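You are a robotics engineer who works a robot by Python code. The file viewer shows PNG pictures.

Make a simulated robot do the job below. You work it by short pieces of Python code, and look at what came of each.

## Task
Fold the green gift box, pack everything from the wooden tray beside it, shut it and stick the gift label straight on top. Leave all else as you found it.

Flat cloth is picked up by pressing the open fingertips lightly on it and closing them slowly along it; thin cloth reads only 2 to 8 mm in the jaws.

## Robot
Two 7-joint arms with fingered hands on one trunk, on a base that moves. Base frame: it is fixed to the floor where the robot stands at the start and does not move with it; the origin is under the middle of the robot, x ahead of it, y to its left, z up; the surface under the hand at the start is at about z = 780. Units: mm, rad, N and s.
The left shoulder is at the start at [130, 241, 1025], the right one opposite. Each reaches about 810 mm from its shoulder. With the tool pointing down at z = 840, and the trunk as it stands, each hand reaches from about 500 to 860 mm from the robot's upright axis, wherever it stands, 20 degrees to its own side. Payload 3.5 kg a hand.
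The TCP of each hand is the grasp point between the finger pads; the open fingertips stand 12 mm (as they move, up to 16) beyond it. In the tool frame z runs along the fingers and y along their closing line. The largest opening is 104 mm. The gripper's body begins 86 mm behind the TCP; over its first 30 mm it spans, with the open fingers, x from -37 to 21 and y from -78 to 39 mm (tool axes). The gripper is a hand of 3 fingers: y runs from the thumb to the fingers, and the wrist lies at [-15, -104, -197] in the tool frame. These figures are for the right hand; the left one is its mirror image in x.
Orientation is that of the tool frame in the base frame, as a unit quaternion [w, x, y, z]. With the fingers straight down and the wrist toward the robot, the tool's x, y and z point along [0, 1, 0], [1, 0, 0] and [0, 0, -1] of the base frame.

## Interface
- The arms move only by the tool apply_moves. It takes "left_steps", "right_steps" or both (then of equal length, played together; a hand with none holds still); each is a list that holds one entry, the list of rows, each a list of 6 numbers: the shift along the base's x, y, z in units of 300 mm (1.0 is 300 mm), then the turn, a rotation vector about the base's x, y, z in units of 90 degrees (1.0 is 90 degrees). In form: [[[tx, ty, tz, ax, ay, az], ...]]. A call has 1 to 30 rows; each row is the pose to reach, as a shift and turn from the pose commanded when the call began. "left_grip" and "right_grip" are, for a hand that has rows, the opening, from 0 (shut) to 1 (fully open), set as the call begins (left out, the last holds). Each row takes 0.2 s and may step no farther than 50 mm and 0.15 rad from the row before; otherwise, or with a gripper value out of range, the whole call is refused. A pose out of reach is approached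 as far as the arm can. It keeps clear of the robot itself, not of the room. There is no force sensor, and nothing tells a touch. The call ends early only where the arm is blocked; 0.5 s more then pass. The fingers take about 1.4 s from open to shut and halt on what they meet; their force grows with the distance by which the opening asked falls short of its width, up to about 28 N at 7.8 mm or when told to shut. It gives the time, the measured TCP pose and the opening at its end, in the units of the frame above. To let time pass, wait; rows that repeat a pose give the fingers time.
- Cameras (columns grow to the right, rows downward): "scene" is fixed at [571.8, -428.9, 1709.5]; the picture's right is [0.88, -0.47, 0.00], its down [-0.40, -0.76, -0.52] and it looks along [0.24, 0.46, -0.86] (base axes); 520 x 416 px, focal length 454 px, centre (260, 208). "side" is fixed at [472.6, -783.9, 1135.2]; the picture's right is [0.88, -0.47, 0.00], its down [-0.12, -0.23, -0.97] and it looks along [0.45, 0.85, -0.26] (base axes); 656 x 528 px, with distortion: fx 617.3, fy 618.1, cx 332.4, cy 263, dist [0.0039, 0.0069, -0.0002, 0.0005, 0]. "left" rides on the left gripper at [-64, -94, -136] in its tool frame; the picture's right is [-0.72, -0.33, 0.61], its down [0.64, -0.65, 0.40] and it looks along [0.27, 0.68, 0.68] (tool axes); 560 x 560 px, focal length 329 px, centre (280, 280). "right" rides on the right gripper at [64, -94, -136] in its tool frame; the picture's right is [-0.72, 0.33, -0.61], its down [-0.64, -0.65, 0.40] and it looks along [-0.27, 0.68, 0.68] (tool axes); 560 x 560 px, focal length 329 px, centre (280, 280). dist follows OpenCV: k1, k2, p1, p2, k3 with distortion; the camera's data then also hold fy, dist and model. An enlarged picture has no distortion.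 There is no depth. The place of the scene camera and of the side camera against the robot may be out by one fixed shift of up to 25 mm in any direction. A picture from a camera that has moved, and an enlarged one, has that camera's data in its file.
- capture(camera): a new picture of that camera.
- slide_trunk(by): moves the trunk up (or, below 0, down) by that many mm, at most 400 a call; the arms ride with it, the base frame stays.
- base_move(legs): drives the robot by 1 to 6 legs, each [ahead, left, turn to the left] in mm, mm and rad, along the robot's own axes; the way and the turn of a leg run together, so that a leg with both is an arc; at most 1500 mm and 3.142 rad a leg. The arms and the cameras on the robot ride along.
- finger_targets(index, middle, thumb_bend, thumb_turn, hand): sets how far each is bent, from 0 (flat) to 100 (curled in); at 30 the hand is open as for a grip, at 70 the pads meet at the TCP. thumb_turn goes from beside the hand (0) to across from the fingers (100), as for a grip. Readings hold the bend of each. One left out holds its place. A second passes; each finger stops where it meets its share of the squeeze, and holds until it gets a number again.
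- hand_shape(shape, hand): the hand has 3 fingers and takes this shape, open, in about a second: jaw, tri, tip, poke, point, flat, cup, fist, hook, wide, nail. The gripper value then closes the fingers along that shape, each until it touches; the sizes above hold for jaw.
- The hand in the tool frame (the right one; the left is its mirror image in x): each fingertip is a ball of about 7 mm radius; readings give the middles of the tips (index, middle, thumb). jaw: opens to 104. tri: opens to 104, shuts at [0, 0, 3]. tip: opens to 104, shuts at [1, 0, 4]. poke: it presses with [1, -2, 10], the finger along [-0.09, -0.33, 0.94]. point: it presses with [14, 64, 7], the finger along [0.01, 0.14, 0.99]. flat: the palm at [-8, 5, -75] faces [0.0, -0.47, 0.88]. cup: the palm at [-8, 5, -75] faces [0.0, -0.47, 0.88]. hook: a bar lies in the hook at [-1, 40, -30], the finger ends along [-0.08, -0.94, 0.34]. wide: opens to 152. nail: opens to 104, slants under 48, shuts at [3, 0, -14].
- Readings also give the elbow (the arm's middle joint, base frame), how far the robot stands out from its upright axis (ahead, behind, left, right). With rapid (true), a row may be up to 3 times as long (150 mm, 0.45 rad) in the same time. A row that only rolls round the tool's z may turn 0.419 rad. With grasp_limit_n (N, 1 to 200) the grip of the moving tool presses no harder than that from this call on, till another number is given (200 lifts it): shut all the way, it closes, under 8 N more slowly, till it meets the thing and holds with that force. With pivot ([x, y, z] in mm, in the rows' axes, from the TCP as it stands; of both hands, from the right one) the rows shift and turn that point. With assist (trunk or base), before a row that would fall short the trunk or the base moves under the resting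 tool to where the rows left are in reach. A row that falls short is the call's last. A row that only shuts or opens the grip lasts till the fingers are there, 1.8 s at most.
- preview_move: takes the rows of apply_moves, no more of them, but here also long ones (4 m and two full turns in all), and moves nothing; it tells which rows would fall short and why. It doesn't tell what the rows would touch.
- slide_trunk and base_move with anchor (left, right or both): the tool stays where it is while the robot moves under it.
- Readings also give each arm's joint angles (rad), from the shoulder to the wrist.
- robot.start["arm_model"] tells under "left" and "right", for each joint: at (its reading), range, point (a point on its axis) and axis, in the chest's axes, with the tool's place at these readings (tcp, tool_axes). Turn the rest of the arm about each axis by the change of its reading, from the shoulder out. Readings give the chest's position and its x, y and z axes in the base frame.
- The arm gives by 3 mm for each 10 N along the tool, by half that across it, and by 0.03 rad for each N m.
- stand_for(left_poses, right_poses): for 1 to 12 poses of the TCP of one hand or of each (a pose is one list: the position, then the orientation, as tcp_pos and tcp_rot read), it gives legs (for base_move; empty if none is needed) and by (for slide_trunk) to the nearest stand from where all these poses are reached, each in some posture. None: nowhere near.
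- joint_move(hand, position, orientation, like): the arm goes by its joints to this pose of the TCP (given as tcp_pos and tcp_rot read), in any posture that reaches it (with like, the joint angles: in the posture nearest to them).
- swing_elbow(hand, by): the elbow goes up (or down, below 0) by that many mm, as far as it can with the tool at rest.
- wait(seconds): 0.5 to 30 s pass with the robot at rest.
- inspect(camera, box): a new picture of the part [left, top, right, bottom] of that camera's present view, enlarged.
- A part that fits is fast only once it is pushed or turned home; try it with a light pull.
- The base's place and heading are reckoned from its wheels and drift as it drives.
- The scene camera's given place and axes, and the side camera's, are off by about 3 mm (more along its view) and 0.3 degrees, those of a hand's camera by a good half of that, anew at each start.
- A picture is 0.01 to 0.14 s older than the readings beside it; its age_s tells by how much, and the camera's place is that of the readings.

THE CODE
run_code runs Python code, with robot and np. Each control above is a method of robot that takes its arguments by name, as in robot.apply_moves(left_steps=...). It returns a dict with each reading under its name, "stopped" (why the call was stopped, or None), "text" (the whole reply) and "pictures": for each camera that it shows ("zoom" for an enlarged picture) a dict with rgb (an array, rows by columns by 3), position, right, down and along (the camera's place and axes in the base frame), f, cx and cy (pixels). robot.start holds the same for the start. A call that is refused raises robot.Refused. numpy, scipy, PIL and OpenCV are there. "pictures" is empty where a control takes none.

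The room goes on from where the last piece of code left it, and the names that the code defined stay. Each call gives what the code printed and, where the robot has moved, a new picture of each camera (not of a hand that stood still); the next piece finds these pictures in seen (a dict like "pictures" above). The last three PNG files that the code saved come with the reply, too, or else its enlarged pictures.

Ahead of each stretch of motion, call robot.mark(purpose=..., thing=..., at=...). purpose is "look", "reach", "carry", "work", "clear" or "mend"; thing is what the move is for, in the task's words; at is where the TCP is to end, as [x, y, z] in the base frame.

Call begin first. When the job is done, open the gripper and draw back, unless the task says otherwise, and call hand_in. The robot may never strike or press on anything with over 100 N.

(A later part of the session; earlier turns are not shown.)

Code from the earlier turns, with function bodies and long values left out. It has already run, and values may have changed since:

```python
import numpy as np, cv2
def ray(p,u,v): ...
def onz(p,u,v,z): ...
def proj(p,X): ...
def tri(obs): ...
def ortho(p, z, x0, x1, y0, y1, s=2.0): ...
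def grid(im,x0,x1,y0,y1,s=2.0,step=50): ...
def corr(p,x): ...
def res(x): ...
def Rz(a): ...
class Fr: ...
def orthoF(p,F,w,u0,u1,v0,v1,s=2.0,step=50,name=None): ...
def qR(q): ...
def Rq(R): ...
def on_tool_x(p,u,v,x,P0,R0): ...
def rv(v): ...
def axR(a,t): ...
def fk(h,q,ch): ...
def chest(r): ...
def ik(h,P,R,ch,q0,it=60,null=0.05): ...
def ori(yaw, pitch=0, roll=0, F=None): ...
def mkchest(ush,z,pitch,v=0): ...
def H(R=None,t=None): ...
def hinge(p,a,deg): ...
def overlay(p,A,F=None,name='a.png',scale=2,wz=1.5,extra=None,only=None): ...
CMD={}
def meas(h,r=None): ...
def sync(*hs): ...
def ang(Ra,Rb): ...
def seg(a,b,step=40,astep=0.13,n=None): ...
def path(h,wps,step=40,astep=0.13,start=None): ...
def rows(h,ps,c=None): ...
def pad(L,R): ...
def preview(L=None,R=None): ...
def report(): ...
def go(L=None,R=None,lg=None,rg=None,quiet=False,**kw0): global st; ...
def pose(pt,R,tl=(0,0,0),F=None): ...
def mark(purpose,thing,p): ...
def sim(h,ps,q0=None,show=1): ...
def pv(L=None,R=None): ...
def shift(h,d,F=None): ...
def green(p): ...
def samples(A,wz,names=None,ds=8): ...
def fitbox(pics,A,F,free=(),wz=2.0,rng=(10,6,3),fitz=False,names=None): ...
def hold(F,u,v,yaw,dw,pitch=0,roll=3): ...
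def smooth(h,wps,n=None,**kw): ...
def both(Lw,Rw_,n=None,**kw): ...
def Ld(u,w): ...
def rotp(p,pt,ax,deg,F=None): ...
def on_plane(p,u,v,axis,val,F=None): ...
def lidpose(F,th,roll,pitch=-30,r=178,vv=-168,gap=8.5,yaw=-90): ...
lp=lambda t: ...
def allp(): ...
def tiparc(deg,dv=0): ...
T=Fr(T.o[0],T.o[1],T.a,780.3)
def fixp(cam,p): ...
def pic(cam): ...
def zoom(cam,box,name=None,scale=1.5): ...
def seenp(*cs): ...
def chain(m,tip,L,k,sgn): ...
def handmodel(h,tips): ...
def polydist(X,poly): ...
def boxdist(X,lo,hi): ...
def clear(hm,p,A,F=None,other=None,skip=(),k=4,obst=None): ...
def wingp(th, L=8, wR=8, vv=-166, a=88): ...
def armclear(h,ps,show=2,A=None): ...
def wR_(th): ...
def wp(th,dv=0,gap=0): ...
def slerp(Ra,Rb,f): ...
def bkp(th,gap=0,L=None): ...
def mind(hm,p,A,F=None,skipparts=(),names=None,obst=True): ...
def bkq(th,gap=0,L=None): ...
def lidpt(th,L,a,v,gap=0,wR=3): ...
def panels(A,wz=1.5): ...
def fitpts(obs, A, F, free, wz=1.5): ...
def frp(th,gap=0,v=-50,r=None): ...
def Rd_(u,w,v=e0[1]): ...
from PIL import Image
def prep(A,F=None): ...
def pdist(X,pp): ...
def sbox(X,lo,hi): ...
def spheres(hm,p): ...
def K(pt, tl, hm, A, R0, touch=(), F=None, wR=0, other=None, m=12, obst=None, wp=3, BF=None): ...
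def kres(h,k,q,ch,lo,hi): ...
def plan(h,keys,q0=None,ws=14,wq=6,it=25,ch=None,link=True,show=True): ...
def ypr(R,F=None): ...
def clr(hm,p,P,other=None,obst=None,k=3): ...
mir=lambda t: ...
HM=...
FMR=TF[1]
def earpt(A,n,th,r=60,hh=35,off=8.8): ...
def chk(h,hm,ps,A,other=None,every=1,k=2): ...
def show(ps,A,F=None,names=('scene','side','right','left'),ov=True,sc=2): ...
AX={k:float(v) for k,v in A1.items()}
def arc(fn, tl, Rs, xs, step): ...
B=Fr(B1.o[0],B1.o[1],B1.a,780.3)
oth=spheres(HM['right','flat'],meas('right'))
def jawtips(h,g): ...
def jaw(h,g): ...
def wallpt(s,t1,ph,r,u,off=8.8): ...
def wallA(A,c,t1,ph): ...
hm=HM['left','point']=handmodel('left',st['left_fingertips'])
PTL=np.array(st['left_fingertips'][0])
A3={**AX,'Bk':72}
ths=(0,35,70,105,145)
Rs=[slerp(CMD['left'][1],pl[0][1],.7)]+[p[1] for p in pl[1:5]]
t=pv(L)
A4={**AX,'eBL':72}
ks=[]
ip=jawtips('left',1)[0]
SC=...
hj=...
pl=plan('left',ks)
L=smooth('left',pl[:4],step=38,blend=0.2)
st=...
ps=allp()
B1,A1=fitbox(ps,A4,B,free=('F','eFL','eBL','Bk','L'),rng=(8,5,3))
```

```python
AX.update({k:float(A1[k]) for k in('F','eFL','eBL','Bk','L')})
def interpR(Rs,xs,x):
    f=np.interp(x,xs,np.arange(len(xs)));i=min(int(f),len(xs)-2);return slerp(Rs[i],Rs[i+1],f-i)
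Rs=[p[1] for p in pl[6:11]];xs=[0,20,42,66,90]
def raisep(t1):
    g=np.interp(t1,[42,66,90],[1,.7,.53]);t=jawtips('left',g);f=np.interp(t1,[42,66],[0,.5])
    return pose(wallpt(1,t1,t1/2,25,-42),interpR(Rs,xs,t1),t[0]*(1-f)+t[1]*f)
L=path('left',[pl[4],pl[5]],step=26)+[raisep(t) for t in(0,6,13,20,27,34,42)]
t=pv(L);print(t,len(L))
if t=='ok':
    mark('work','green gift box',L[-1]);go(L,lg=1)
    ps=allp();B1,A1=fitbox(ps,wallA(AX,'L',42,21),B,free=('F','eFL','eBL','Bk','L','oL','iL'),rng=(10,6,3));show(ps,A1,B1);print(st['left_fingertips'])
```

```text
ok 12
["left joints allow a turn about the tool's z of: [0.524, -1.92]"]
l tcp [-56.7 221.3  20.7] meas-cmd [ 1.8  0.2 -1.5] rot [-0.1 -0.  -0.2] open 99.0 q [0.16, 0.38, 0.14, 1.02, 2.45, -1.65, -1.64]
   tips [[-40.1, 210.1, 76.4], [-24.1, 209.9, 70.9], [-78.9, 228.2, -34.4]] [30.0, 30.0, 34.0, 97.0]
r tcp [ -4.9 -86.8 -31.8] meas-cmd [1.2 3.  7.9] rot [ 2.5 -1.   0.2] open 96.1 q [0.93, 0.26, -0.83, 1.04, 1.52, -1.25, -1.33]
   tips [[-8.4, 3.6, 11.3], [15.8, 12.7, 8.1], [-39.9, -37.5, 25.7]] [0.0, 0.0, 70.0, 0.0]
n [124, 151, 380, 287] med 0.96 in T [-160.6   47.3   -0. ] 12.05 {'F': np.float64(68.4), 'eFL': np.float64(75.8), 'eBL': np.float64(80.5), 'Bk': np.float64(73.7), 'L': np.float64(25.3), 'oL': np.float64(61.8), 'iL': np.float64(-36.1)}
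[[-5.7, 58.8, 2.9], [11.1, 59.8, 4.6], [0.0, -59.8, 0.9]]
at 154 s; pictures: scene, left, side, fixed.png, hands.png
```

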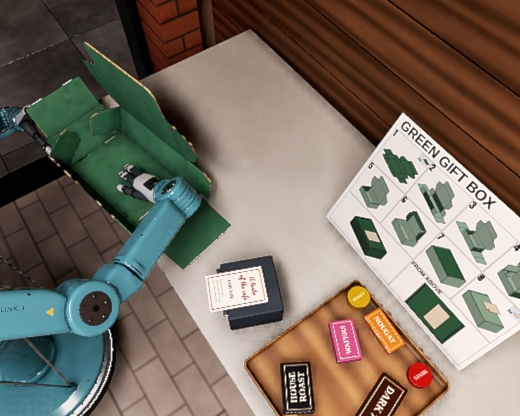

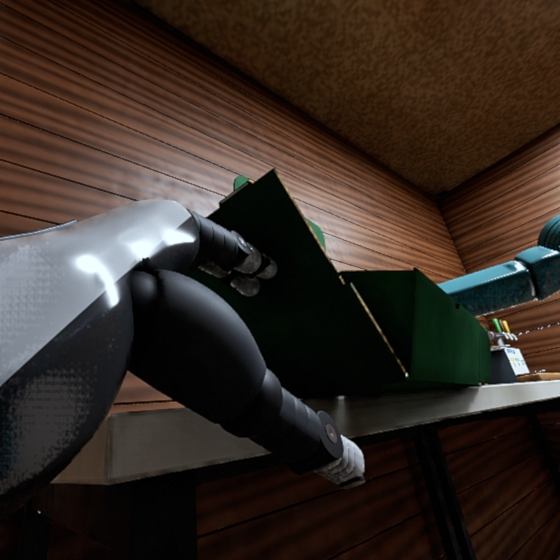

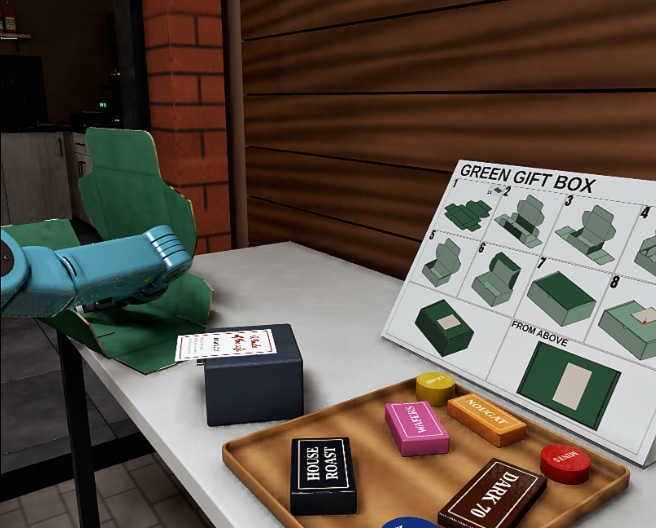

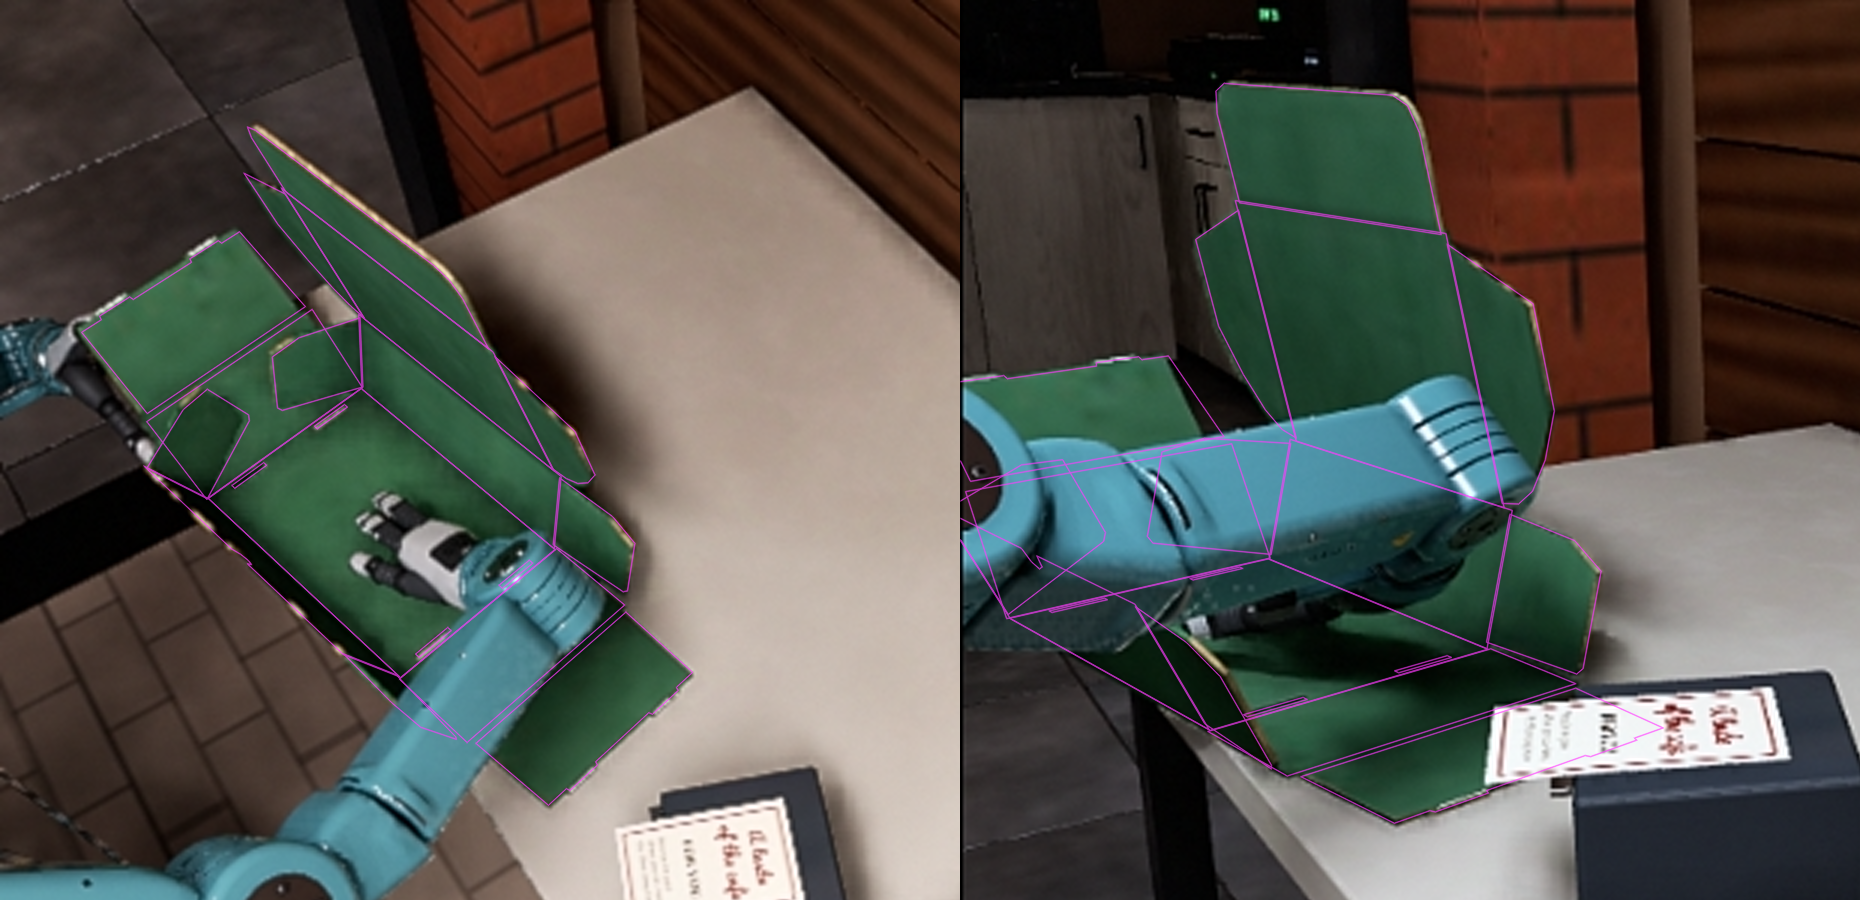

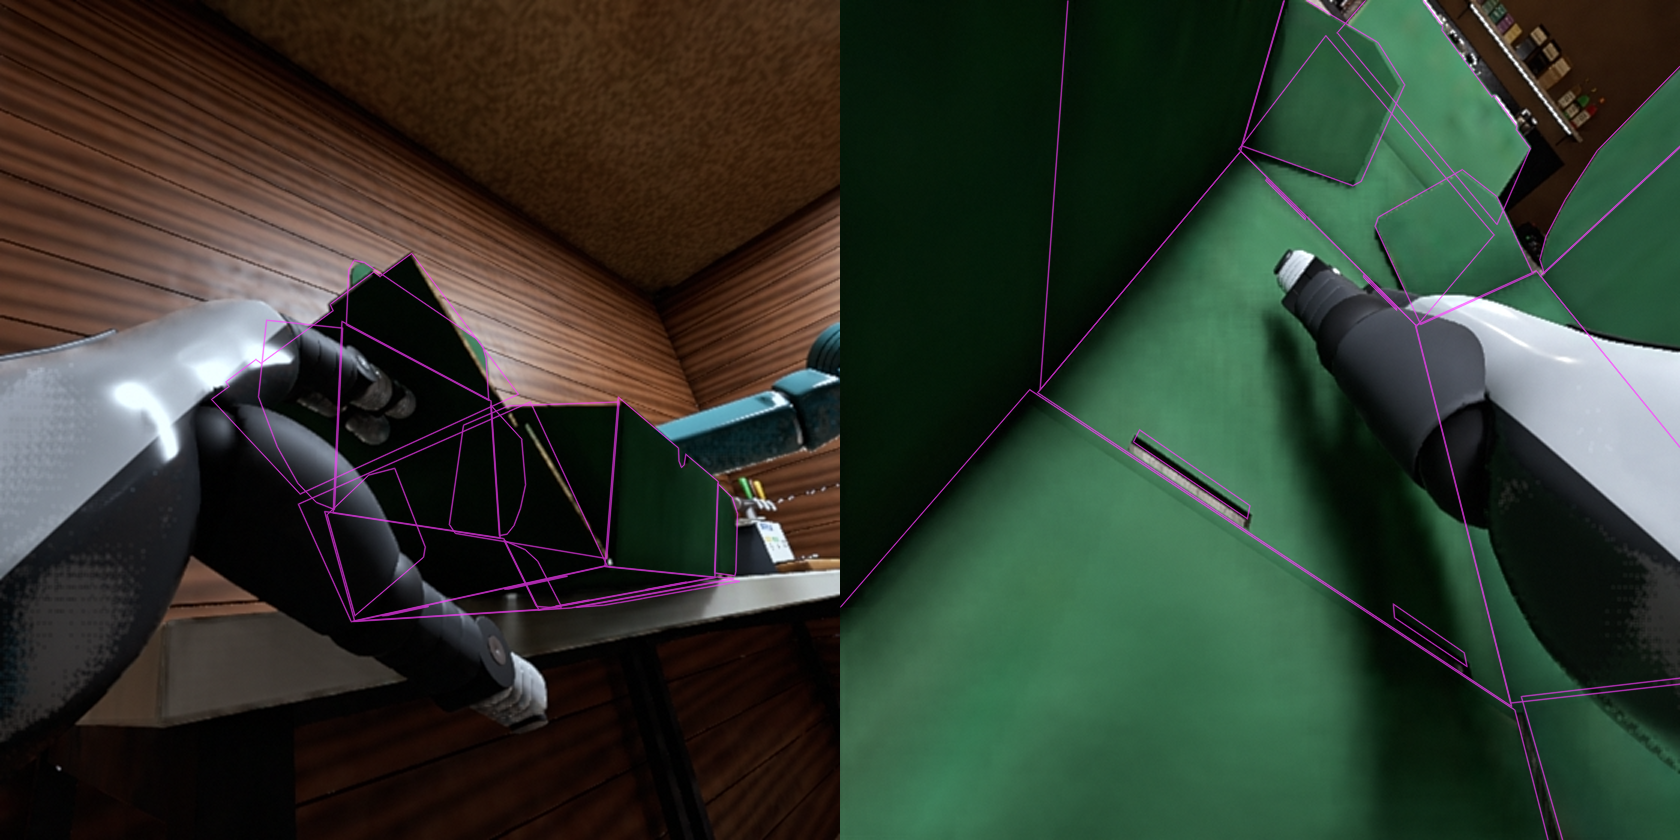

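```python
B1,A1=fitbox(ps,{**AX,'oL':48,'sL':0,'iL':0,'F':69,'eFL':74},B,free=('F','eFL','eBL','Bk','L','oL','iL'),rng=(5,3,2))
z1=zoom('left',[230,150,450,400]);z2=zoom('right',[270,0,500,230])
Image.fromarray(np.concatenate([cv2.resize(np.clip(255*(overlay(z,A1,B1,None,1,only=('oL','iL','F','eFL','eBL'))/255.)**0.6,0,255).astype(np.uint8),(840,840)) for z in(z1,z2)],1)).save('/tmp/z.png')
```

```text
n [118, 136, 351, 270] med 0.78 in T [-160.7   47.4   -0. ] 12.04 {'F': np.float64(68.3), 'eFL': np.float64(75.8), 'eBL': np.float64(80.4), 'Bk': np.float64(73.6), 'L': np.float64(25.5), 'oL': np.float64(57.6), 'iL': np.float64(-17.8)}
at 154 s; pictures: z.png
```

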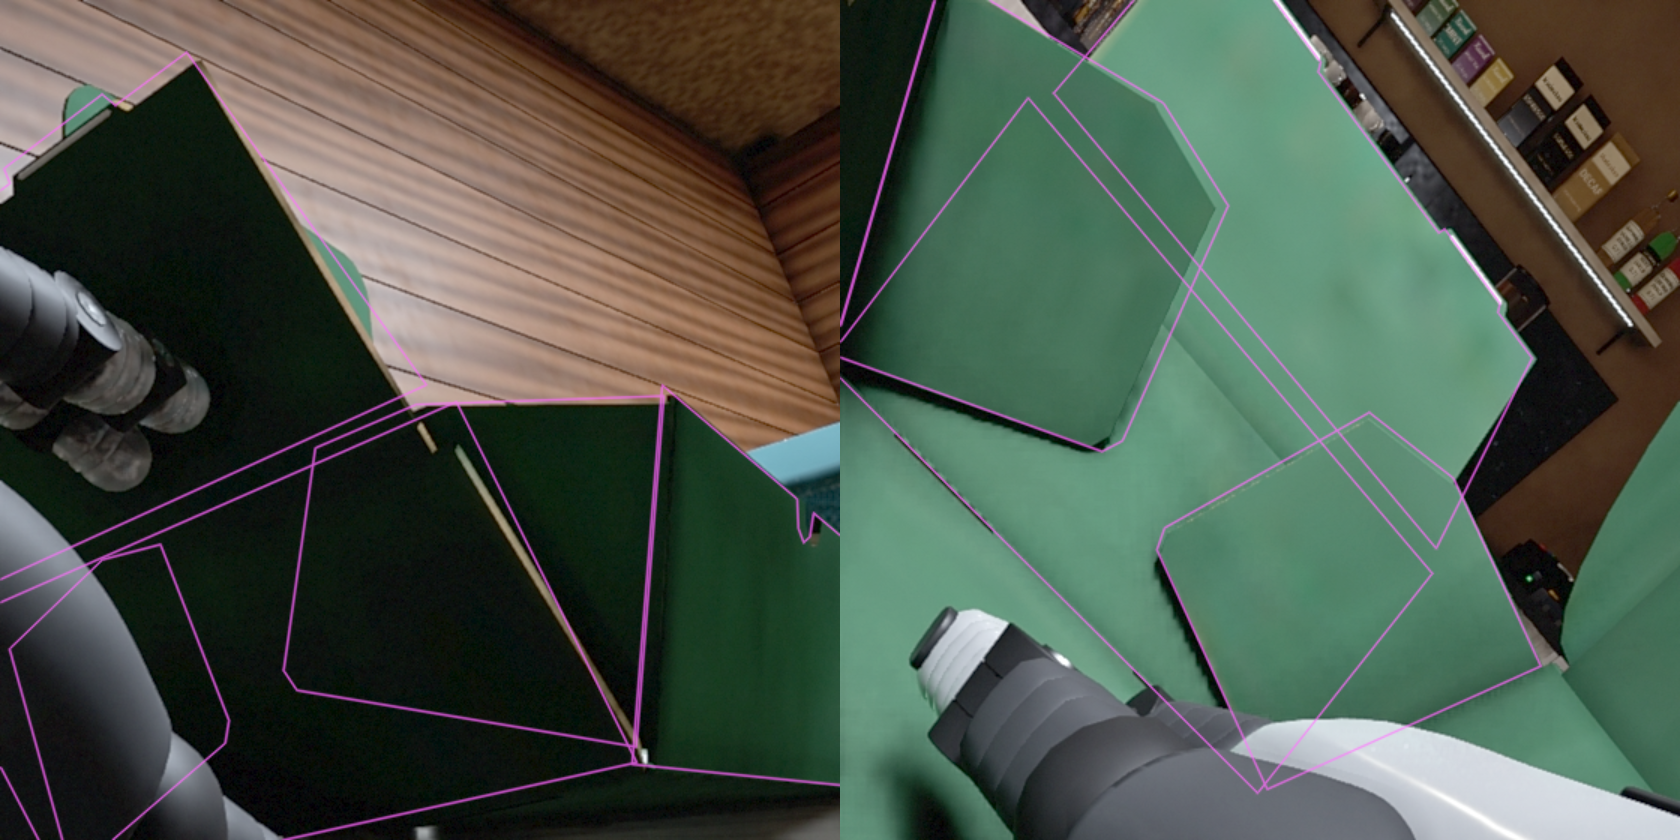

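```python
hj,fp,tp=jaw('left',1)
p0=B.l(CMD['left'][0]+CMD['left'][1]@fp);print(p0)
a0=np.degrees(np.arctan2(p0[2]-1.5,p0[1]-127.5));d0=np.hypot(p0[2]-1.5,p0[1]-127.5);R0=CMD['left'][1];R1=ori(-75,72,-13)
L=[]
for f in np.linspace(0,1,8)[1:]:
    a=np.radians(a0+(77-a0)*f);d=d0+(147-d0)*min(1,f*1.3)
    L.append(pose([p0[0]+(-42-p0[0])*f,127.5+d*np.cos(a),1.5+d*np.sin(a)],slerp(R0,R1,f),fp))
print(clr(hj,L[-1],prep({**AX,'oL':80}),oth,k=5));t=pv(L);print(t)
def fitL(A,free=('F','eFL','eBL','Bk','oL','iL'),rng=(8,5,3),**kw):
    global ps,B1,A1
    ps=allp();B1,A1=fitbox(ps,A,B,free=free,rng=rng);show(ps,A1,B1,**kw)
if t=='ok':
    go(L);fitL({**AX,'oL':75,'sL':5,'iL':5,'eFL':85,'eBL':85,'F':68})
```

```text
[-34.09705746 210.14620689  74.91965411]
iL/idx3:-1 eFL/th3:45 table/th3:46 oL/th3:54 base/th3:67
ok
["left joints allow a turn about the tool's z of: [1.745, -1.92]"]
l tcp [-48.2 181.8  90.5] meas-cmd [1.1 0.4 0.7] rot [-0.1  0.2 -0.2] open 98.0 q [0.16, 0.43, 0.12, 1.4, 2.35, -1.51, -1.63]
   tips [[-49.7, 161.9, 144.1], [-32.1, 160.1, 145.2], [-53.1, 198.7, 33.3]] [31.0, 30.0, 34.0, 97.0]
r tcp [ -4.8 -87.  -31.9] meas-cmd [1.2 2.9 7.8] rot [ 2.6 -1.   0.2] open 96.1 q [0.93, 0.26, -0.83, 1.04, 1.52, -1.25, -1.33]
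   tips [[-8.3, 3.4, 11.4], [15.8, 12.5, 8.2], [-39.8, -37.7, 25.6]] [0.0, 0.0, 70.0, 0.0]
n [131, 177, 373, 291] med 0.85 in T [-160.8   46.    -0. ] 11.98 {'F': np.float64(62.5), 'eFL': np.float64(86.9), 'eBL': np.float64(90.4), 'Bk': np.float64(73.6), 'oL': np.float64(79.0), 'iL': np.float64(2.3)}
at 158 s; pictures: scene, left, side, fixed.png, hands.png
```

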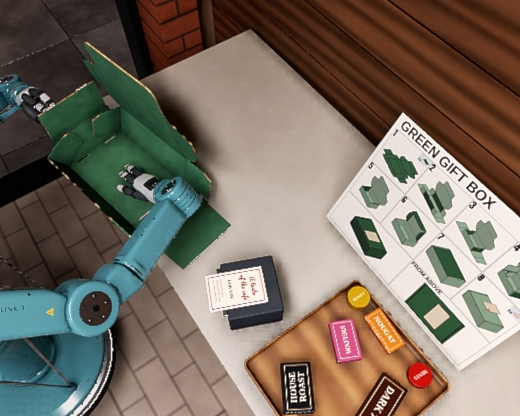

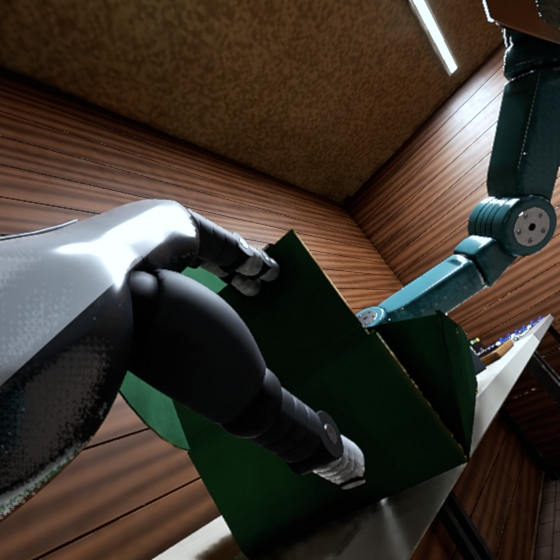

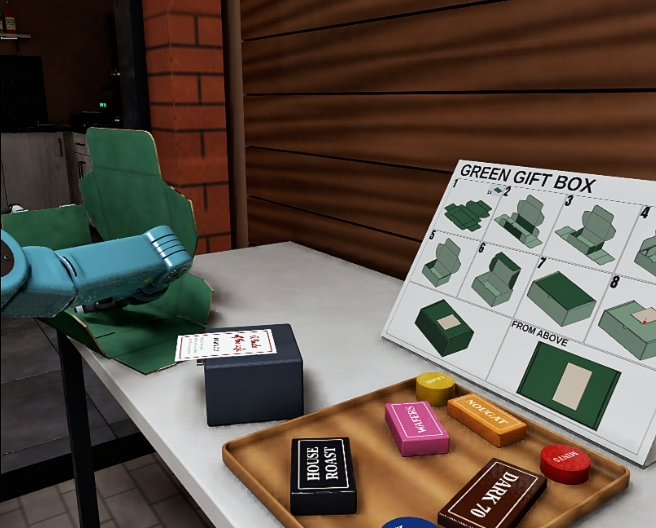

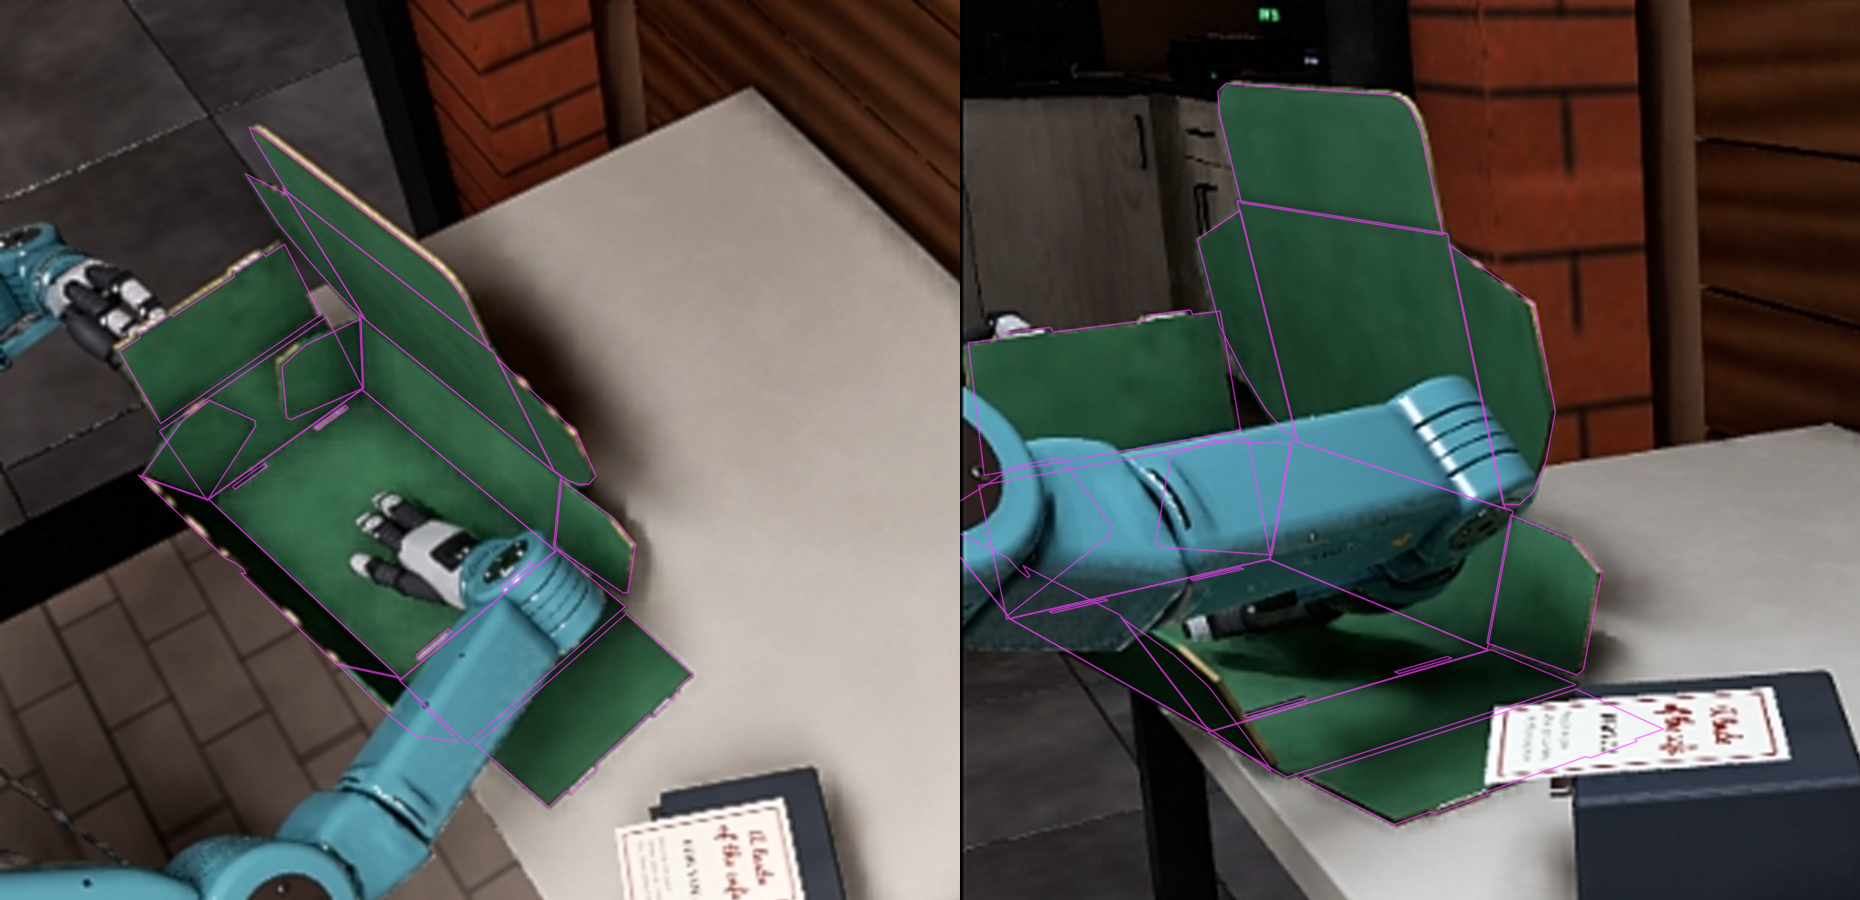

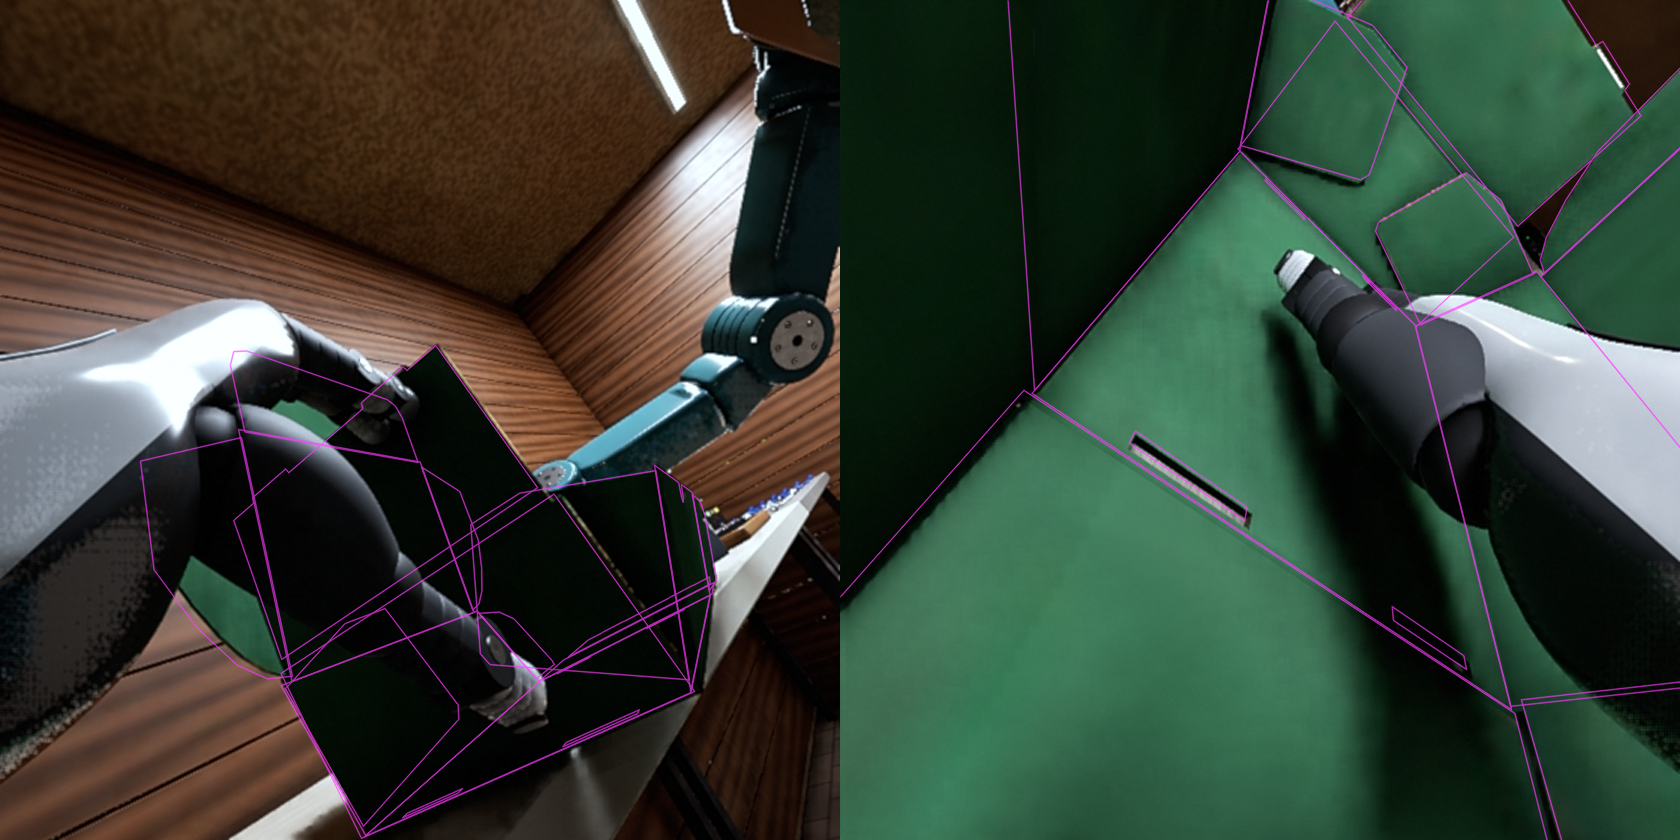

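```python
B=Fr(B1.o[0],B1.o[1],B1.a,780.3);AX.update(F=62.5,Bk=73.6,L=25.5,eFL=72,eBL=77,oL=40,sL=1,iL=1,eFR=-2,eBR=-5)
piv=[5,8,0];dyaw=-22
def rotF(F,pt,deg,d=(0,0,0)):
    c=F.w(pt);o=c+Rz(np.radians(deg))@(F.o-c)+np.array(d,float);return Fr(o[0],o[1],F.a+np.radians(deg),F.o[2])
B2=rotF(B,piv,dyaw);print(T.l(B2.o),np.degrees(B2.a-T.a))
hj,fp,tp=jaw('left',1);oth=spheres(HM['right','flat'],meas('right'))
ks=[K([-85,200,130],fp,hj,{**AX,'oL':66},ori(-72,72,-13),('iL',)),
    K([-128,195,138],fp,hj,{**AX,'oL':45},ori(-68,70,-13)),
    K([-138,108,50],tp,hj,AX,ori(-62,65,-10)),
    K([-117.5,106,50],tp,hj,AX,ori(-62,65,-10),('F',)),
    K([-90.5,106,50],tp,hj,{**AX,'F':91,'eFL':88},ori(-62,65,-10),('F',)),
    K([-90.5,106,50],tp,hj,{**AX,'F':91,'eFL':88},ori(-62,65,-10,B2),('F',),F=B2,BF=B2),
    K([-112,125,100],tp,hj,{**AX,'F':73,'eFL':75},ori(-30,45,-45,B2),F=B2,BF=B2),
    K([-64,130,112],tp,hj,{**AX,'F':73,'eFL':75},ori(10,0,-68,B2),F=B2,BF=B2,wR=100)]
pl=plan('left',ks)
print(np.round(B2.R.T@pl[-1][1],2))
```

```text
[-163.92704336   47.83529525    0.        ] -10.022019580210634
0 [-85. 200. 130.] ypr [3, 68, -73] e0 [-0.2  0.1  0.4  1.7  2.4 -1.3 -1.6] iL/mid3:11 oL/mid3:58 eFL/mid3:62
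1 [-128.  195.  138.] ypr [15, 65, -80] e0 [-0.4 -0.   0.4  1.8  2.5 -1.3 -1.6] iL/mid2:50 oL/mid3:77 eFL/mid3:78
2 [-138.  108.   50.] ypr [24, 61, -85] e0 [-0.4 -0.2  0.2  1.9  2.3 -1.1 -1.6] F/th3:18 eFL/th3:20 iL/palm:52
3 [-117.  106.   50.] ypr [29, 56, -86] e1 [-0.3 -0.2  0.2  1.9  2.3 -1.  -1.6] F/th3:-0 eFL/th3:3 iL/palm:36
4 [-90. 106.  50.] ypr [16, 48, -73] e0 [-0.3 -0.2  0.2  2.   2.  -0.8 -1.3] F/th3:0 eFL/th3:5 iL/palm:11
5 [-47. 135.  50.] ypr [5, 34, -69] e0 [-0.1  0.1  0.2  1.9  1.8 -0.7 -0.7] F/th3:0 eFL/th3:7 iL/palm:13
6 [-60. 160. 100.] ypr [-5, 19, -68] e0 [-0.   0.4  0.2  2.   1.6 -0.8 -0. ] F/th3:14 eFL/th3:16 iL/palm:24
7 [-13. 147. 112.] ypr [-12, 1, -67] e0 [ 0.3  0.5  0.   1.8  1.5 -1.   0.4] iL/palm:10 eBL/mid3:15 eFL/th3:18
[[-0.05  0.98  0.17]
 [ 0.39  0.18 -0.9 ]
 [-0.92  0.02 -0.39]]
at 158 s; pictures: none, as the robot has not moved
```

```python
ks[0]['R0']=ori(-60,72,-20);ks[0]['wR']=60
pl=plan('left',ks,show=False);print([ypr(p[1]) for p in pl])
L=smooth('left',pl[:3],step=36,blend=0.25);print(len(L));chk('left',hj,L,{**AX,'oL':45},every=2)
t=pv(L+path('left',pl[3:],start=pl[2]));print(t)
if t=='ok':
    mark('reach','green gift box',L[-1]);go(L);fitL({**AX,'F':66,'sL':0,'iL':0},free=('F','eFL','eBL','Bk','oL','L'),rng=(12,6,3))
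```

```text
[[-57, 72, -22], [-23, 74, -50], [8, 71, -75], [25, 64, -84], [13, 53, -72], [2, 37, -68], [-6, 20, -68], [-12, 1, -67]]
7
  l 0 [-67. 194.  85.] iL/idx1:7 oL/th3:30
  l 2 [-125.  210.   79.] iL/mid2:32 oL/th3:65
  l 4 [-133.  158.   95.] F/th3:45 eFL/th3:46
  l 6 [-119.  113.  107.] F/th3:18 eFL/th3:19
ok
["left joints allow a turn about the tool's z of: [2.269, -1.745]"]
l tcp [-118.1  113.3  108.3] meas-cmd [1.  0.7 1.5] rot [-0.1 -0.1  0. ] open 98.0 q [-0.31, 0.01, 0.16, 1.87, 2.37, -1.11, -1.72]
   tips [[-103.8, 111.0, 163.7], [-87.2, 116.3, 160.8], [-137.3, 109.6, 51.8]] [31.0, 30.0, 34.0, 97.0]
r tcp [ -6.4 -86.7 -31.9] meas-cmd [1.1 2.7 7.8] rot [ 2.5 -1.   0.2] open 96.1 q [0.93, 0.26, -0.83, 1.05, 1.52, -1.25, -1.33]
   tips [[-10.1, 3.7, 11.2], [14.3, 12.1, 8.2], [-41.5, -37.4, 25.6]] [0.0, 0.0, 70.0, 0.0]
n [126, 136, 360, 266] med 0.81 in T [-160.7   47.1   -0. ] 11.89 {'F': np.float64(64.9), 'eFL': np.float64(69.5), 'eBL': np.float64(79.2), 'Bk': np.float64(73.7), 'oL': np.float64(38.1), 'L': np.float64(25.1)}
at 166 s; pictures: scene, left, side, fixed.png, hands.png
```

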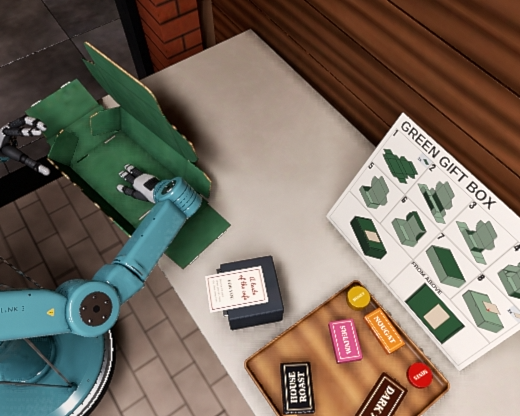

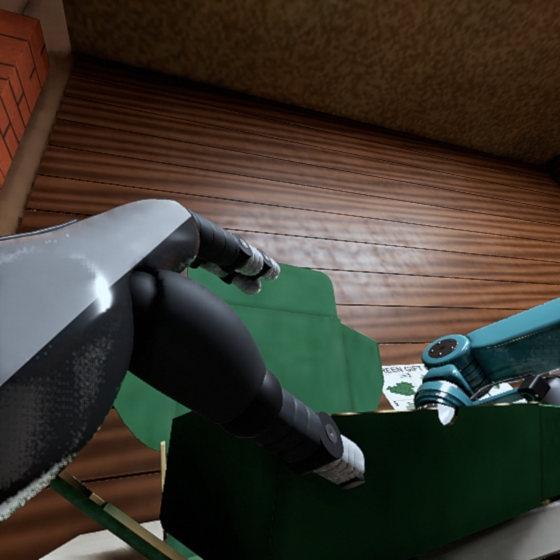

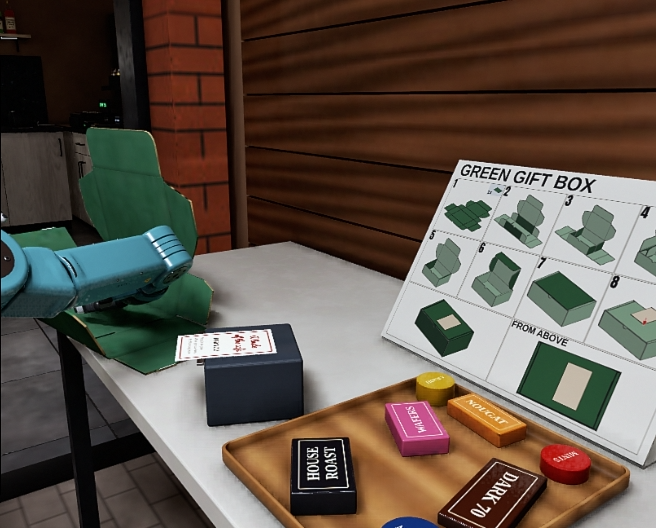

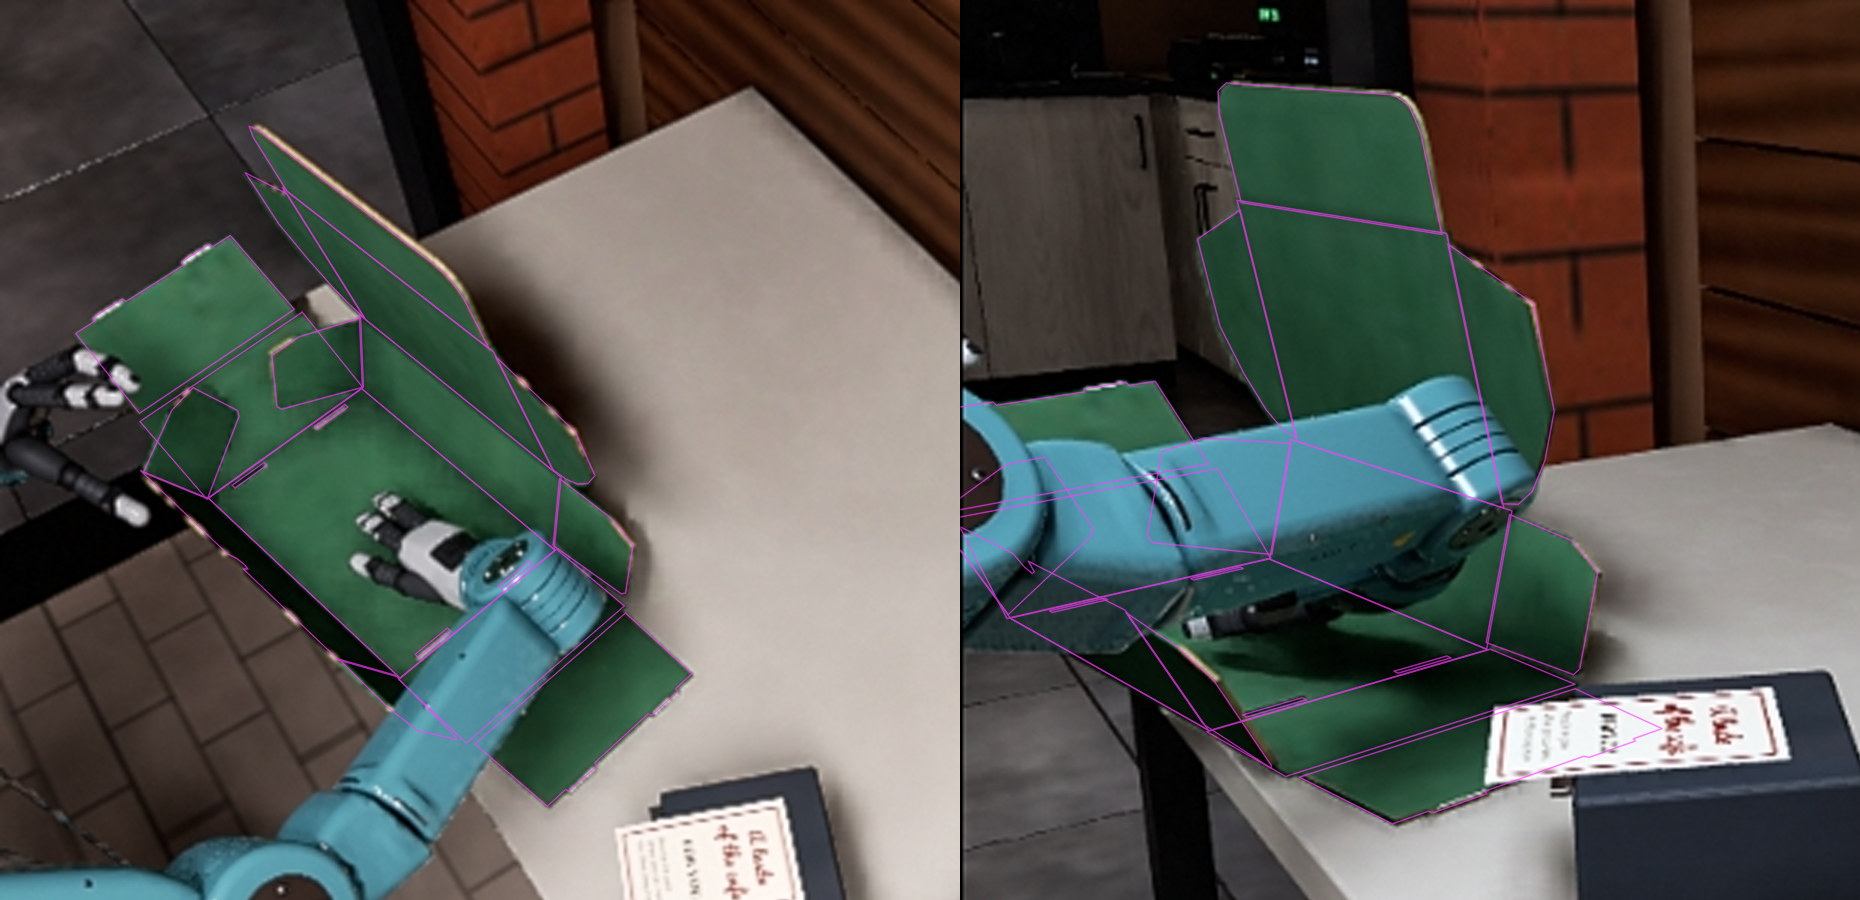

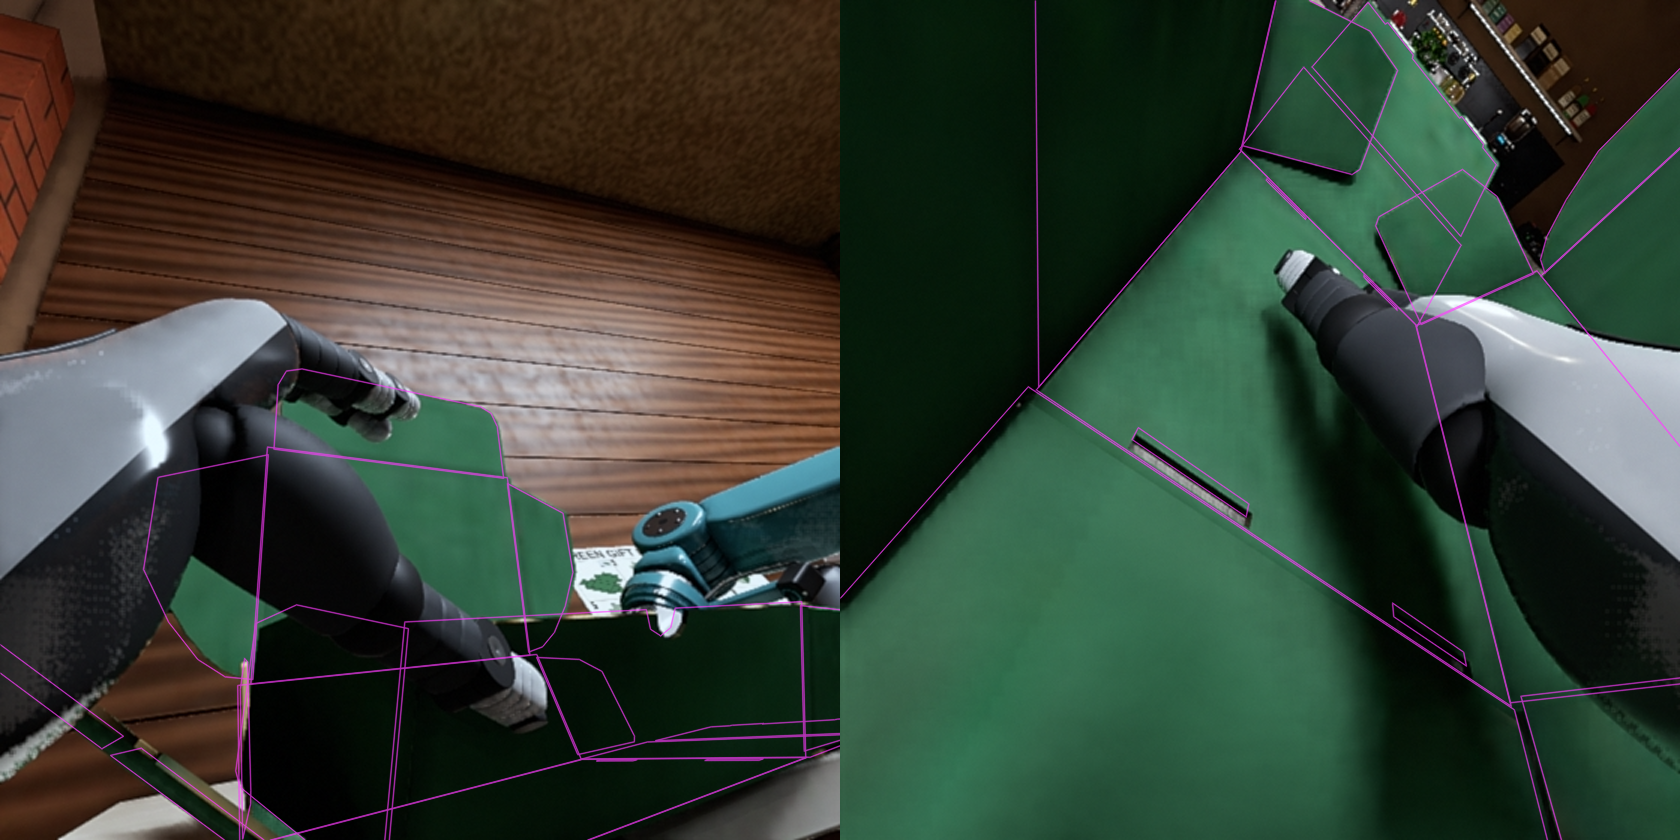

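```python
AX.update(F=65,oL=38,sL=0,iL=0,eFL=69.5,eBL=79)
Rm=CMD['right'];c=B.l(Rm[0]+Rm[1]@FMR);print(c)
R1=pose([c[0],c[1]+1,4.0],ori(ypr(Rm[1])[0]+7,10.3,2),FMR)
print(clr(HM['right','flat'],R1,prep({**AX,'F':92,'eFR':0}),k=5))
Lp=seg(CMD['left'],pl[3],n=2)+seg(pl[3],pl[4],n=3);Rp=seg(Rm,R1,n=3)+[R1]*2
n=8
for f in np.linspace(0,1,n+1)[1:]:
    Bf=rotF(B,piv,dyaw*f);Lp.append(pose([-90.5,106,50],slerp(pl[4][1],pl[5][1],f),tp,Bf));Rp.append(rotp(R1,piv,[0,0,1],dyaw*f))
t=pv(Lp,Rp);print(t);armclear('right',Rp)
print(clr(hj,Lp[-1],prep({**AX,'F':91,'eFL':88},B2),spheres(HM['right','flat'],Rp[-1]),k=5))
```

```text
[14.48516892 11.38637199 -4.5       ]
base/mid3:-6 table/mid3:-3 wR/wrist:16 eFR/cam:16 oR/th1:27
ok
arm (91, 'label', 8) q_end [ 0.8   0.43 -0.89  1.43  1.37 -1.01 -0.89] err 0.0 elb [-316. -333.  160.]
F/th3:0 eFL/th3:7 iL/palm:22 eBL/mid3:31 base/th3:40
at 168 s; pictures: scene, side
```

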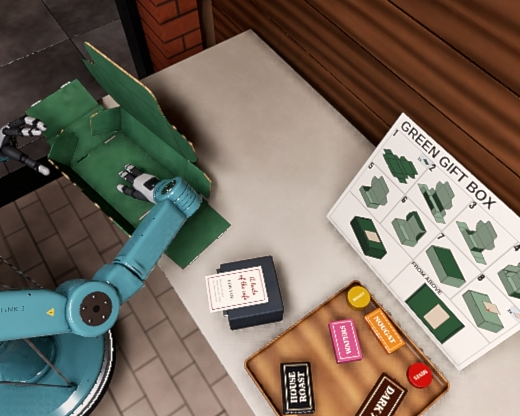

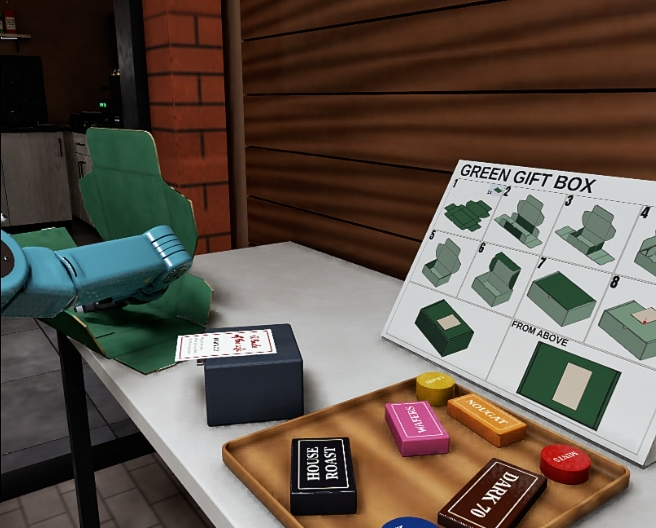

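```python
mark('work','green gift box',Lp[-1]);go(Lp,Rp)
ps=allp();B1,A1=fitbox(ps,{**AX,'F':91,'eFL':85},B2,free=('F','eFL','eBL','Bk','oL','L'),rng=(14,8,5,3));show(ps,A1,B1)
```

```text
["left joints allow a turn about the tool's z of: [2.793, -0.873]", "right joints allow a turn about the tool's z of: [2.094, -1.571]"]
l tcp [  0.7 138.4  85.5] meas-cmd [-0.1  0.1 -0.9] rot [-0.1 -0.  -0.2] open 94.3 q [-0.09, 0.44, -0.04, 1.84, 2.31, -0.47, -1.03]
   tips [[43.6, 135.1, 123.2], [55.8, 140.4, 111.6], [-45.5, 135.2, 49.4]] [31.0, 30.0, 38.0, 95.0]
r tcp [-30.6 -81.6 -30.9] meas-cmd [1.5 0.6 2.6] rot [ 1.  -0.6 -0.2] open 96.1 q [0.76, 0.4, -0.82, 1.43, 1.34, -1.04, -0.91]
   tips [[-9.3, 6.5, 12.1], [15.1, 7.0, 8.6], [-50.5, -24.7, 26.8]] [0.0, 1.0, 70.0, 0.0]
n [99, 115, 469, 354] med 1.02 in T [-156.4   49.    -0. ] -10.82 {'F': np.float64(83.3), 'eFL': np.float64(337.5), 'eBL': np.float64(79.9), 'Bk': np.float64(73.6), 'oL': np.float64(30.6), 'L': np.float64(25.3)}
at 176 s; pictures: scene, right, left, side, fixed.png, hands.png
```

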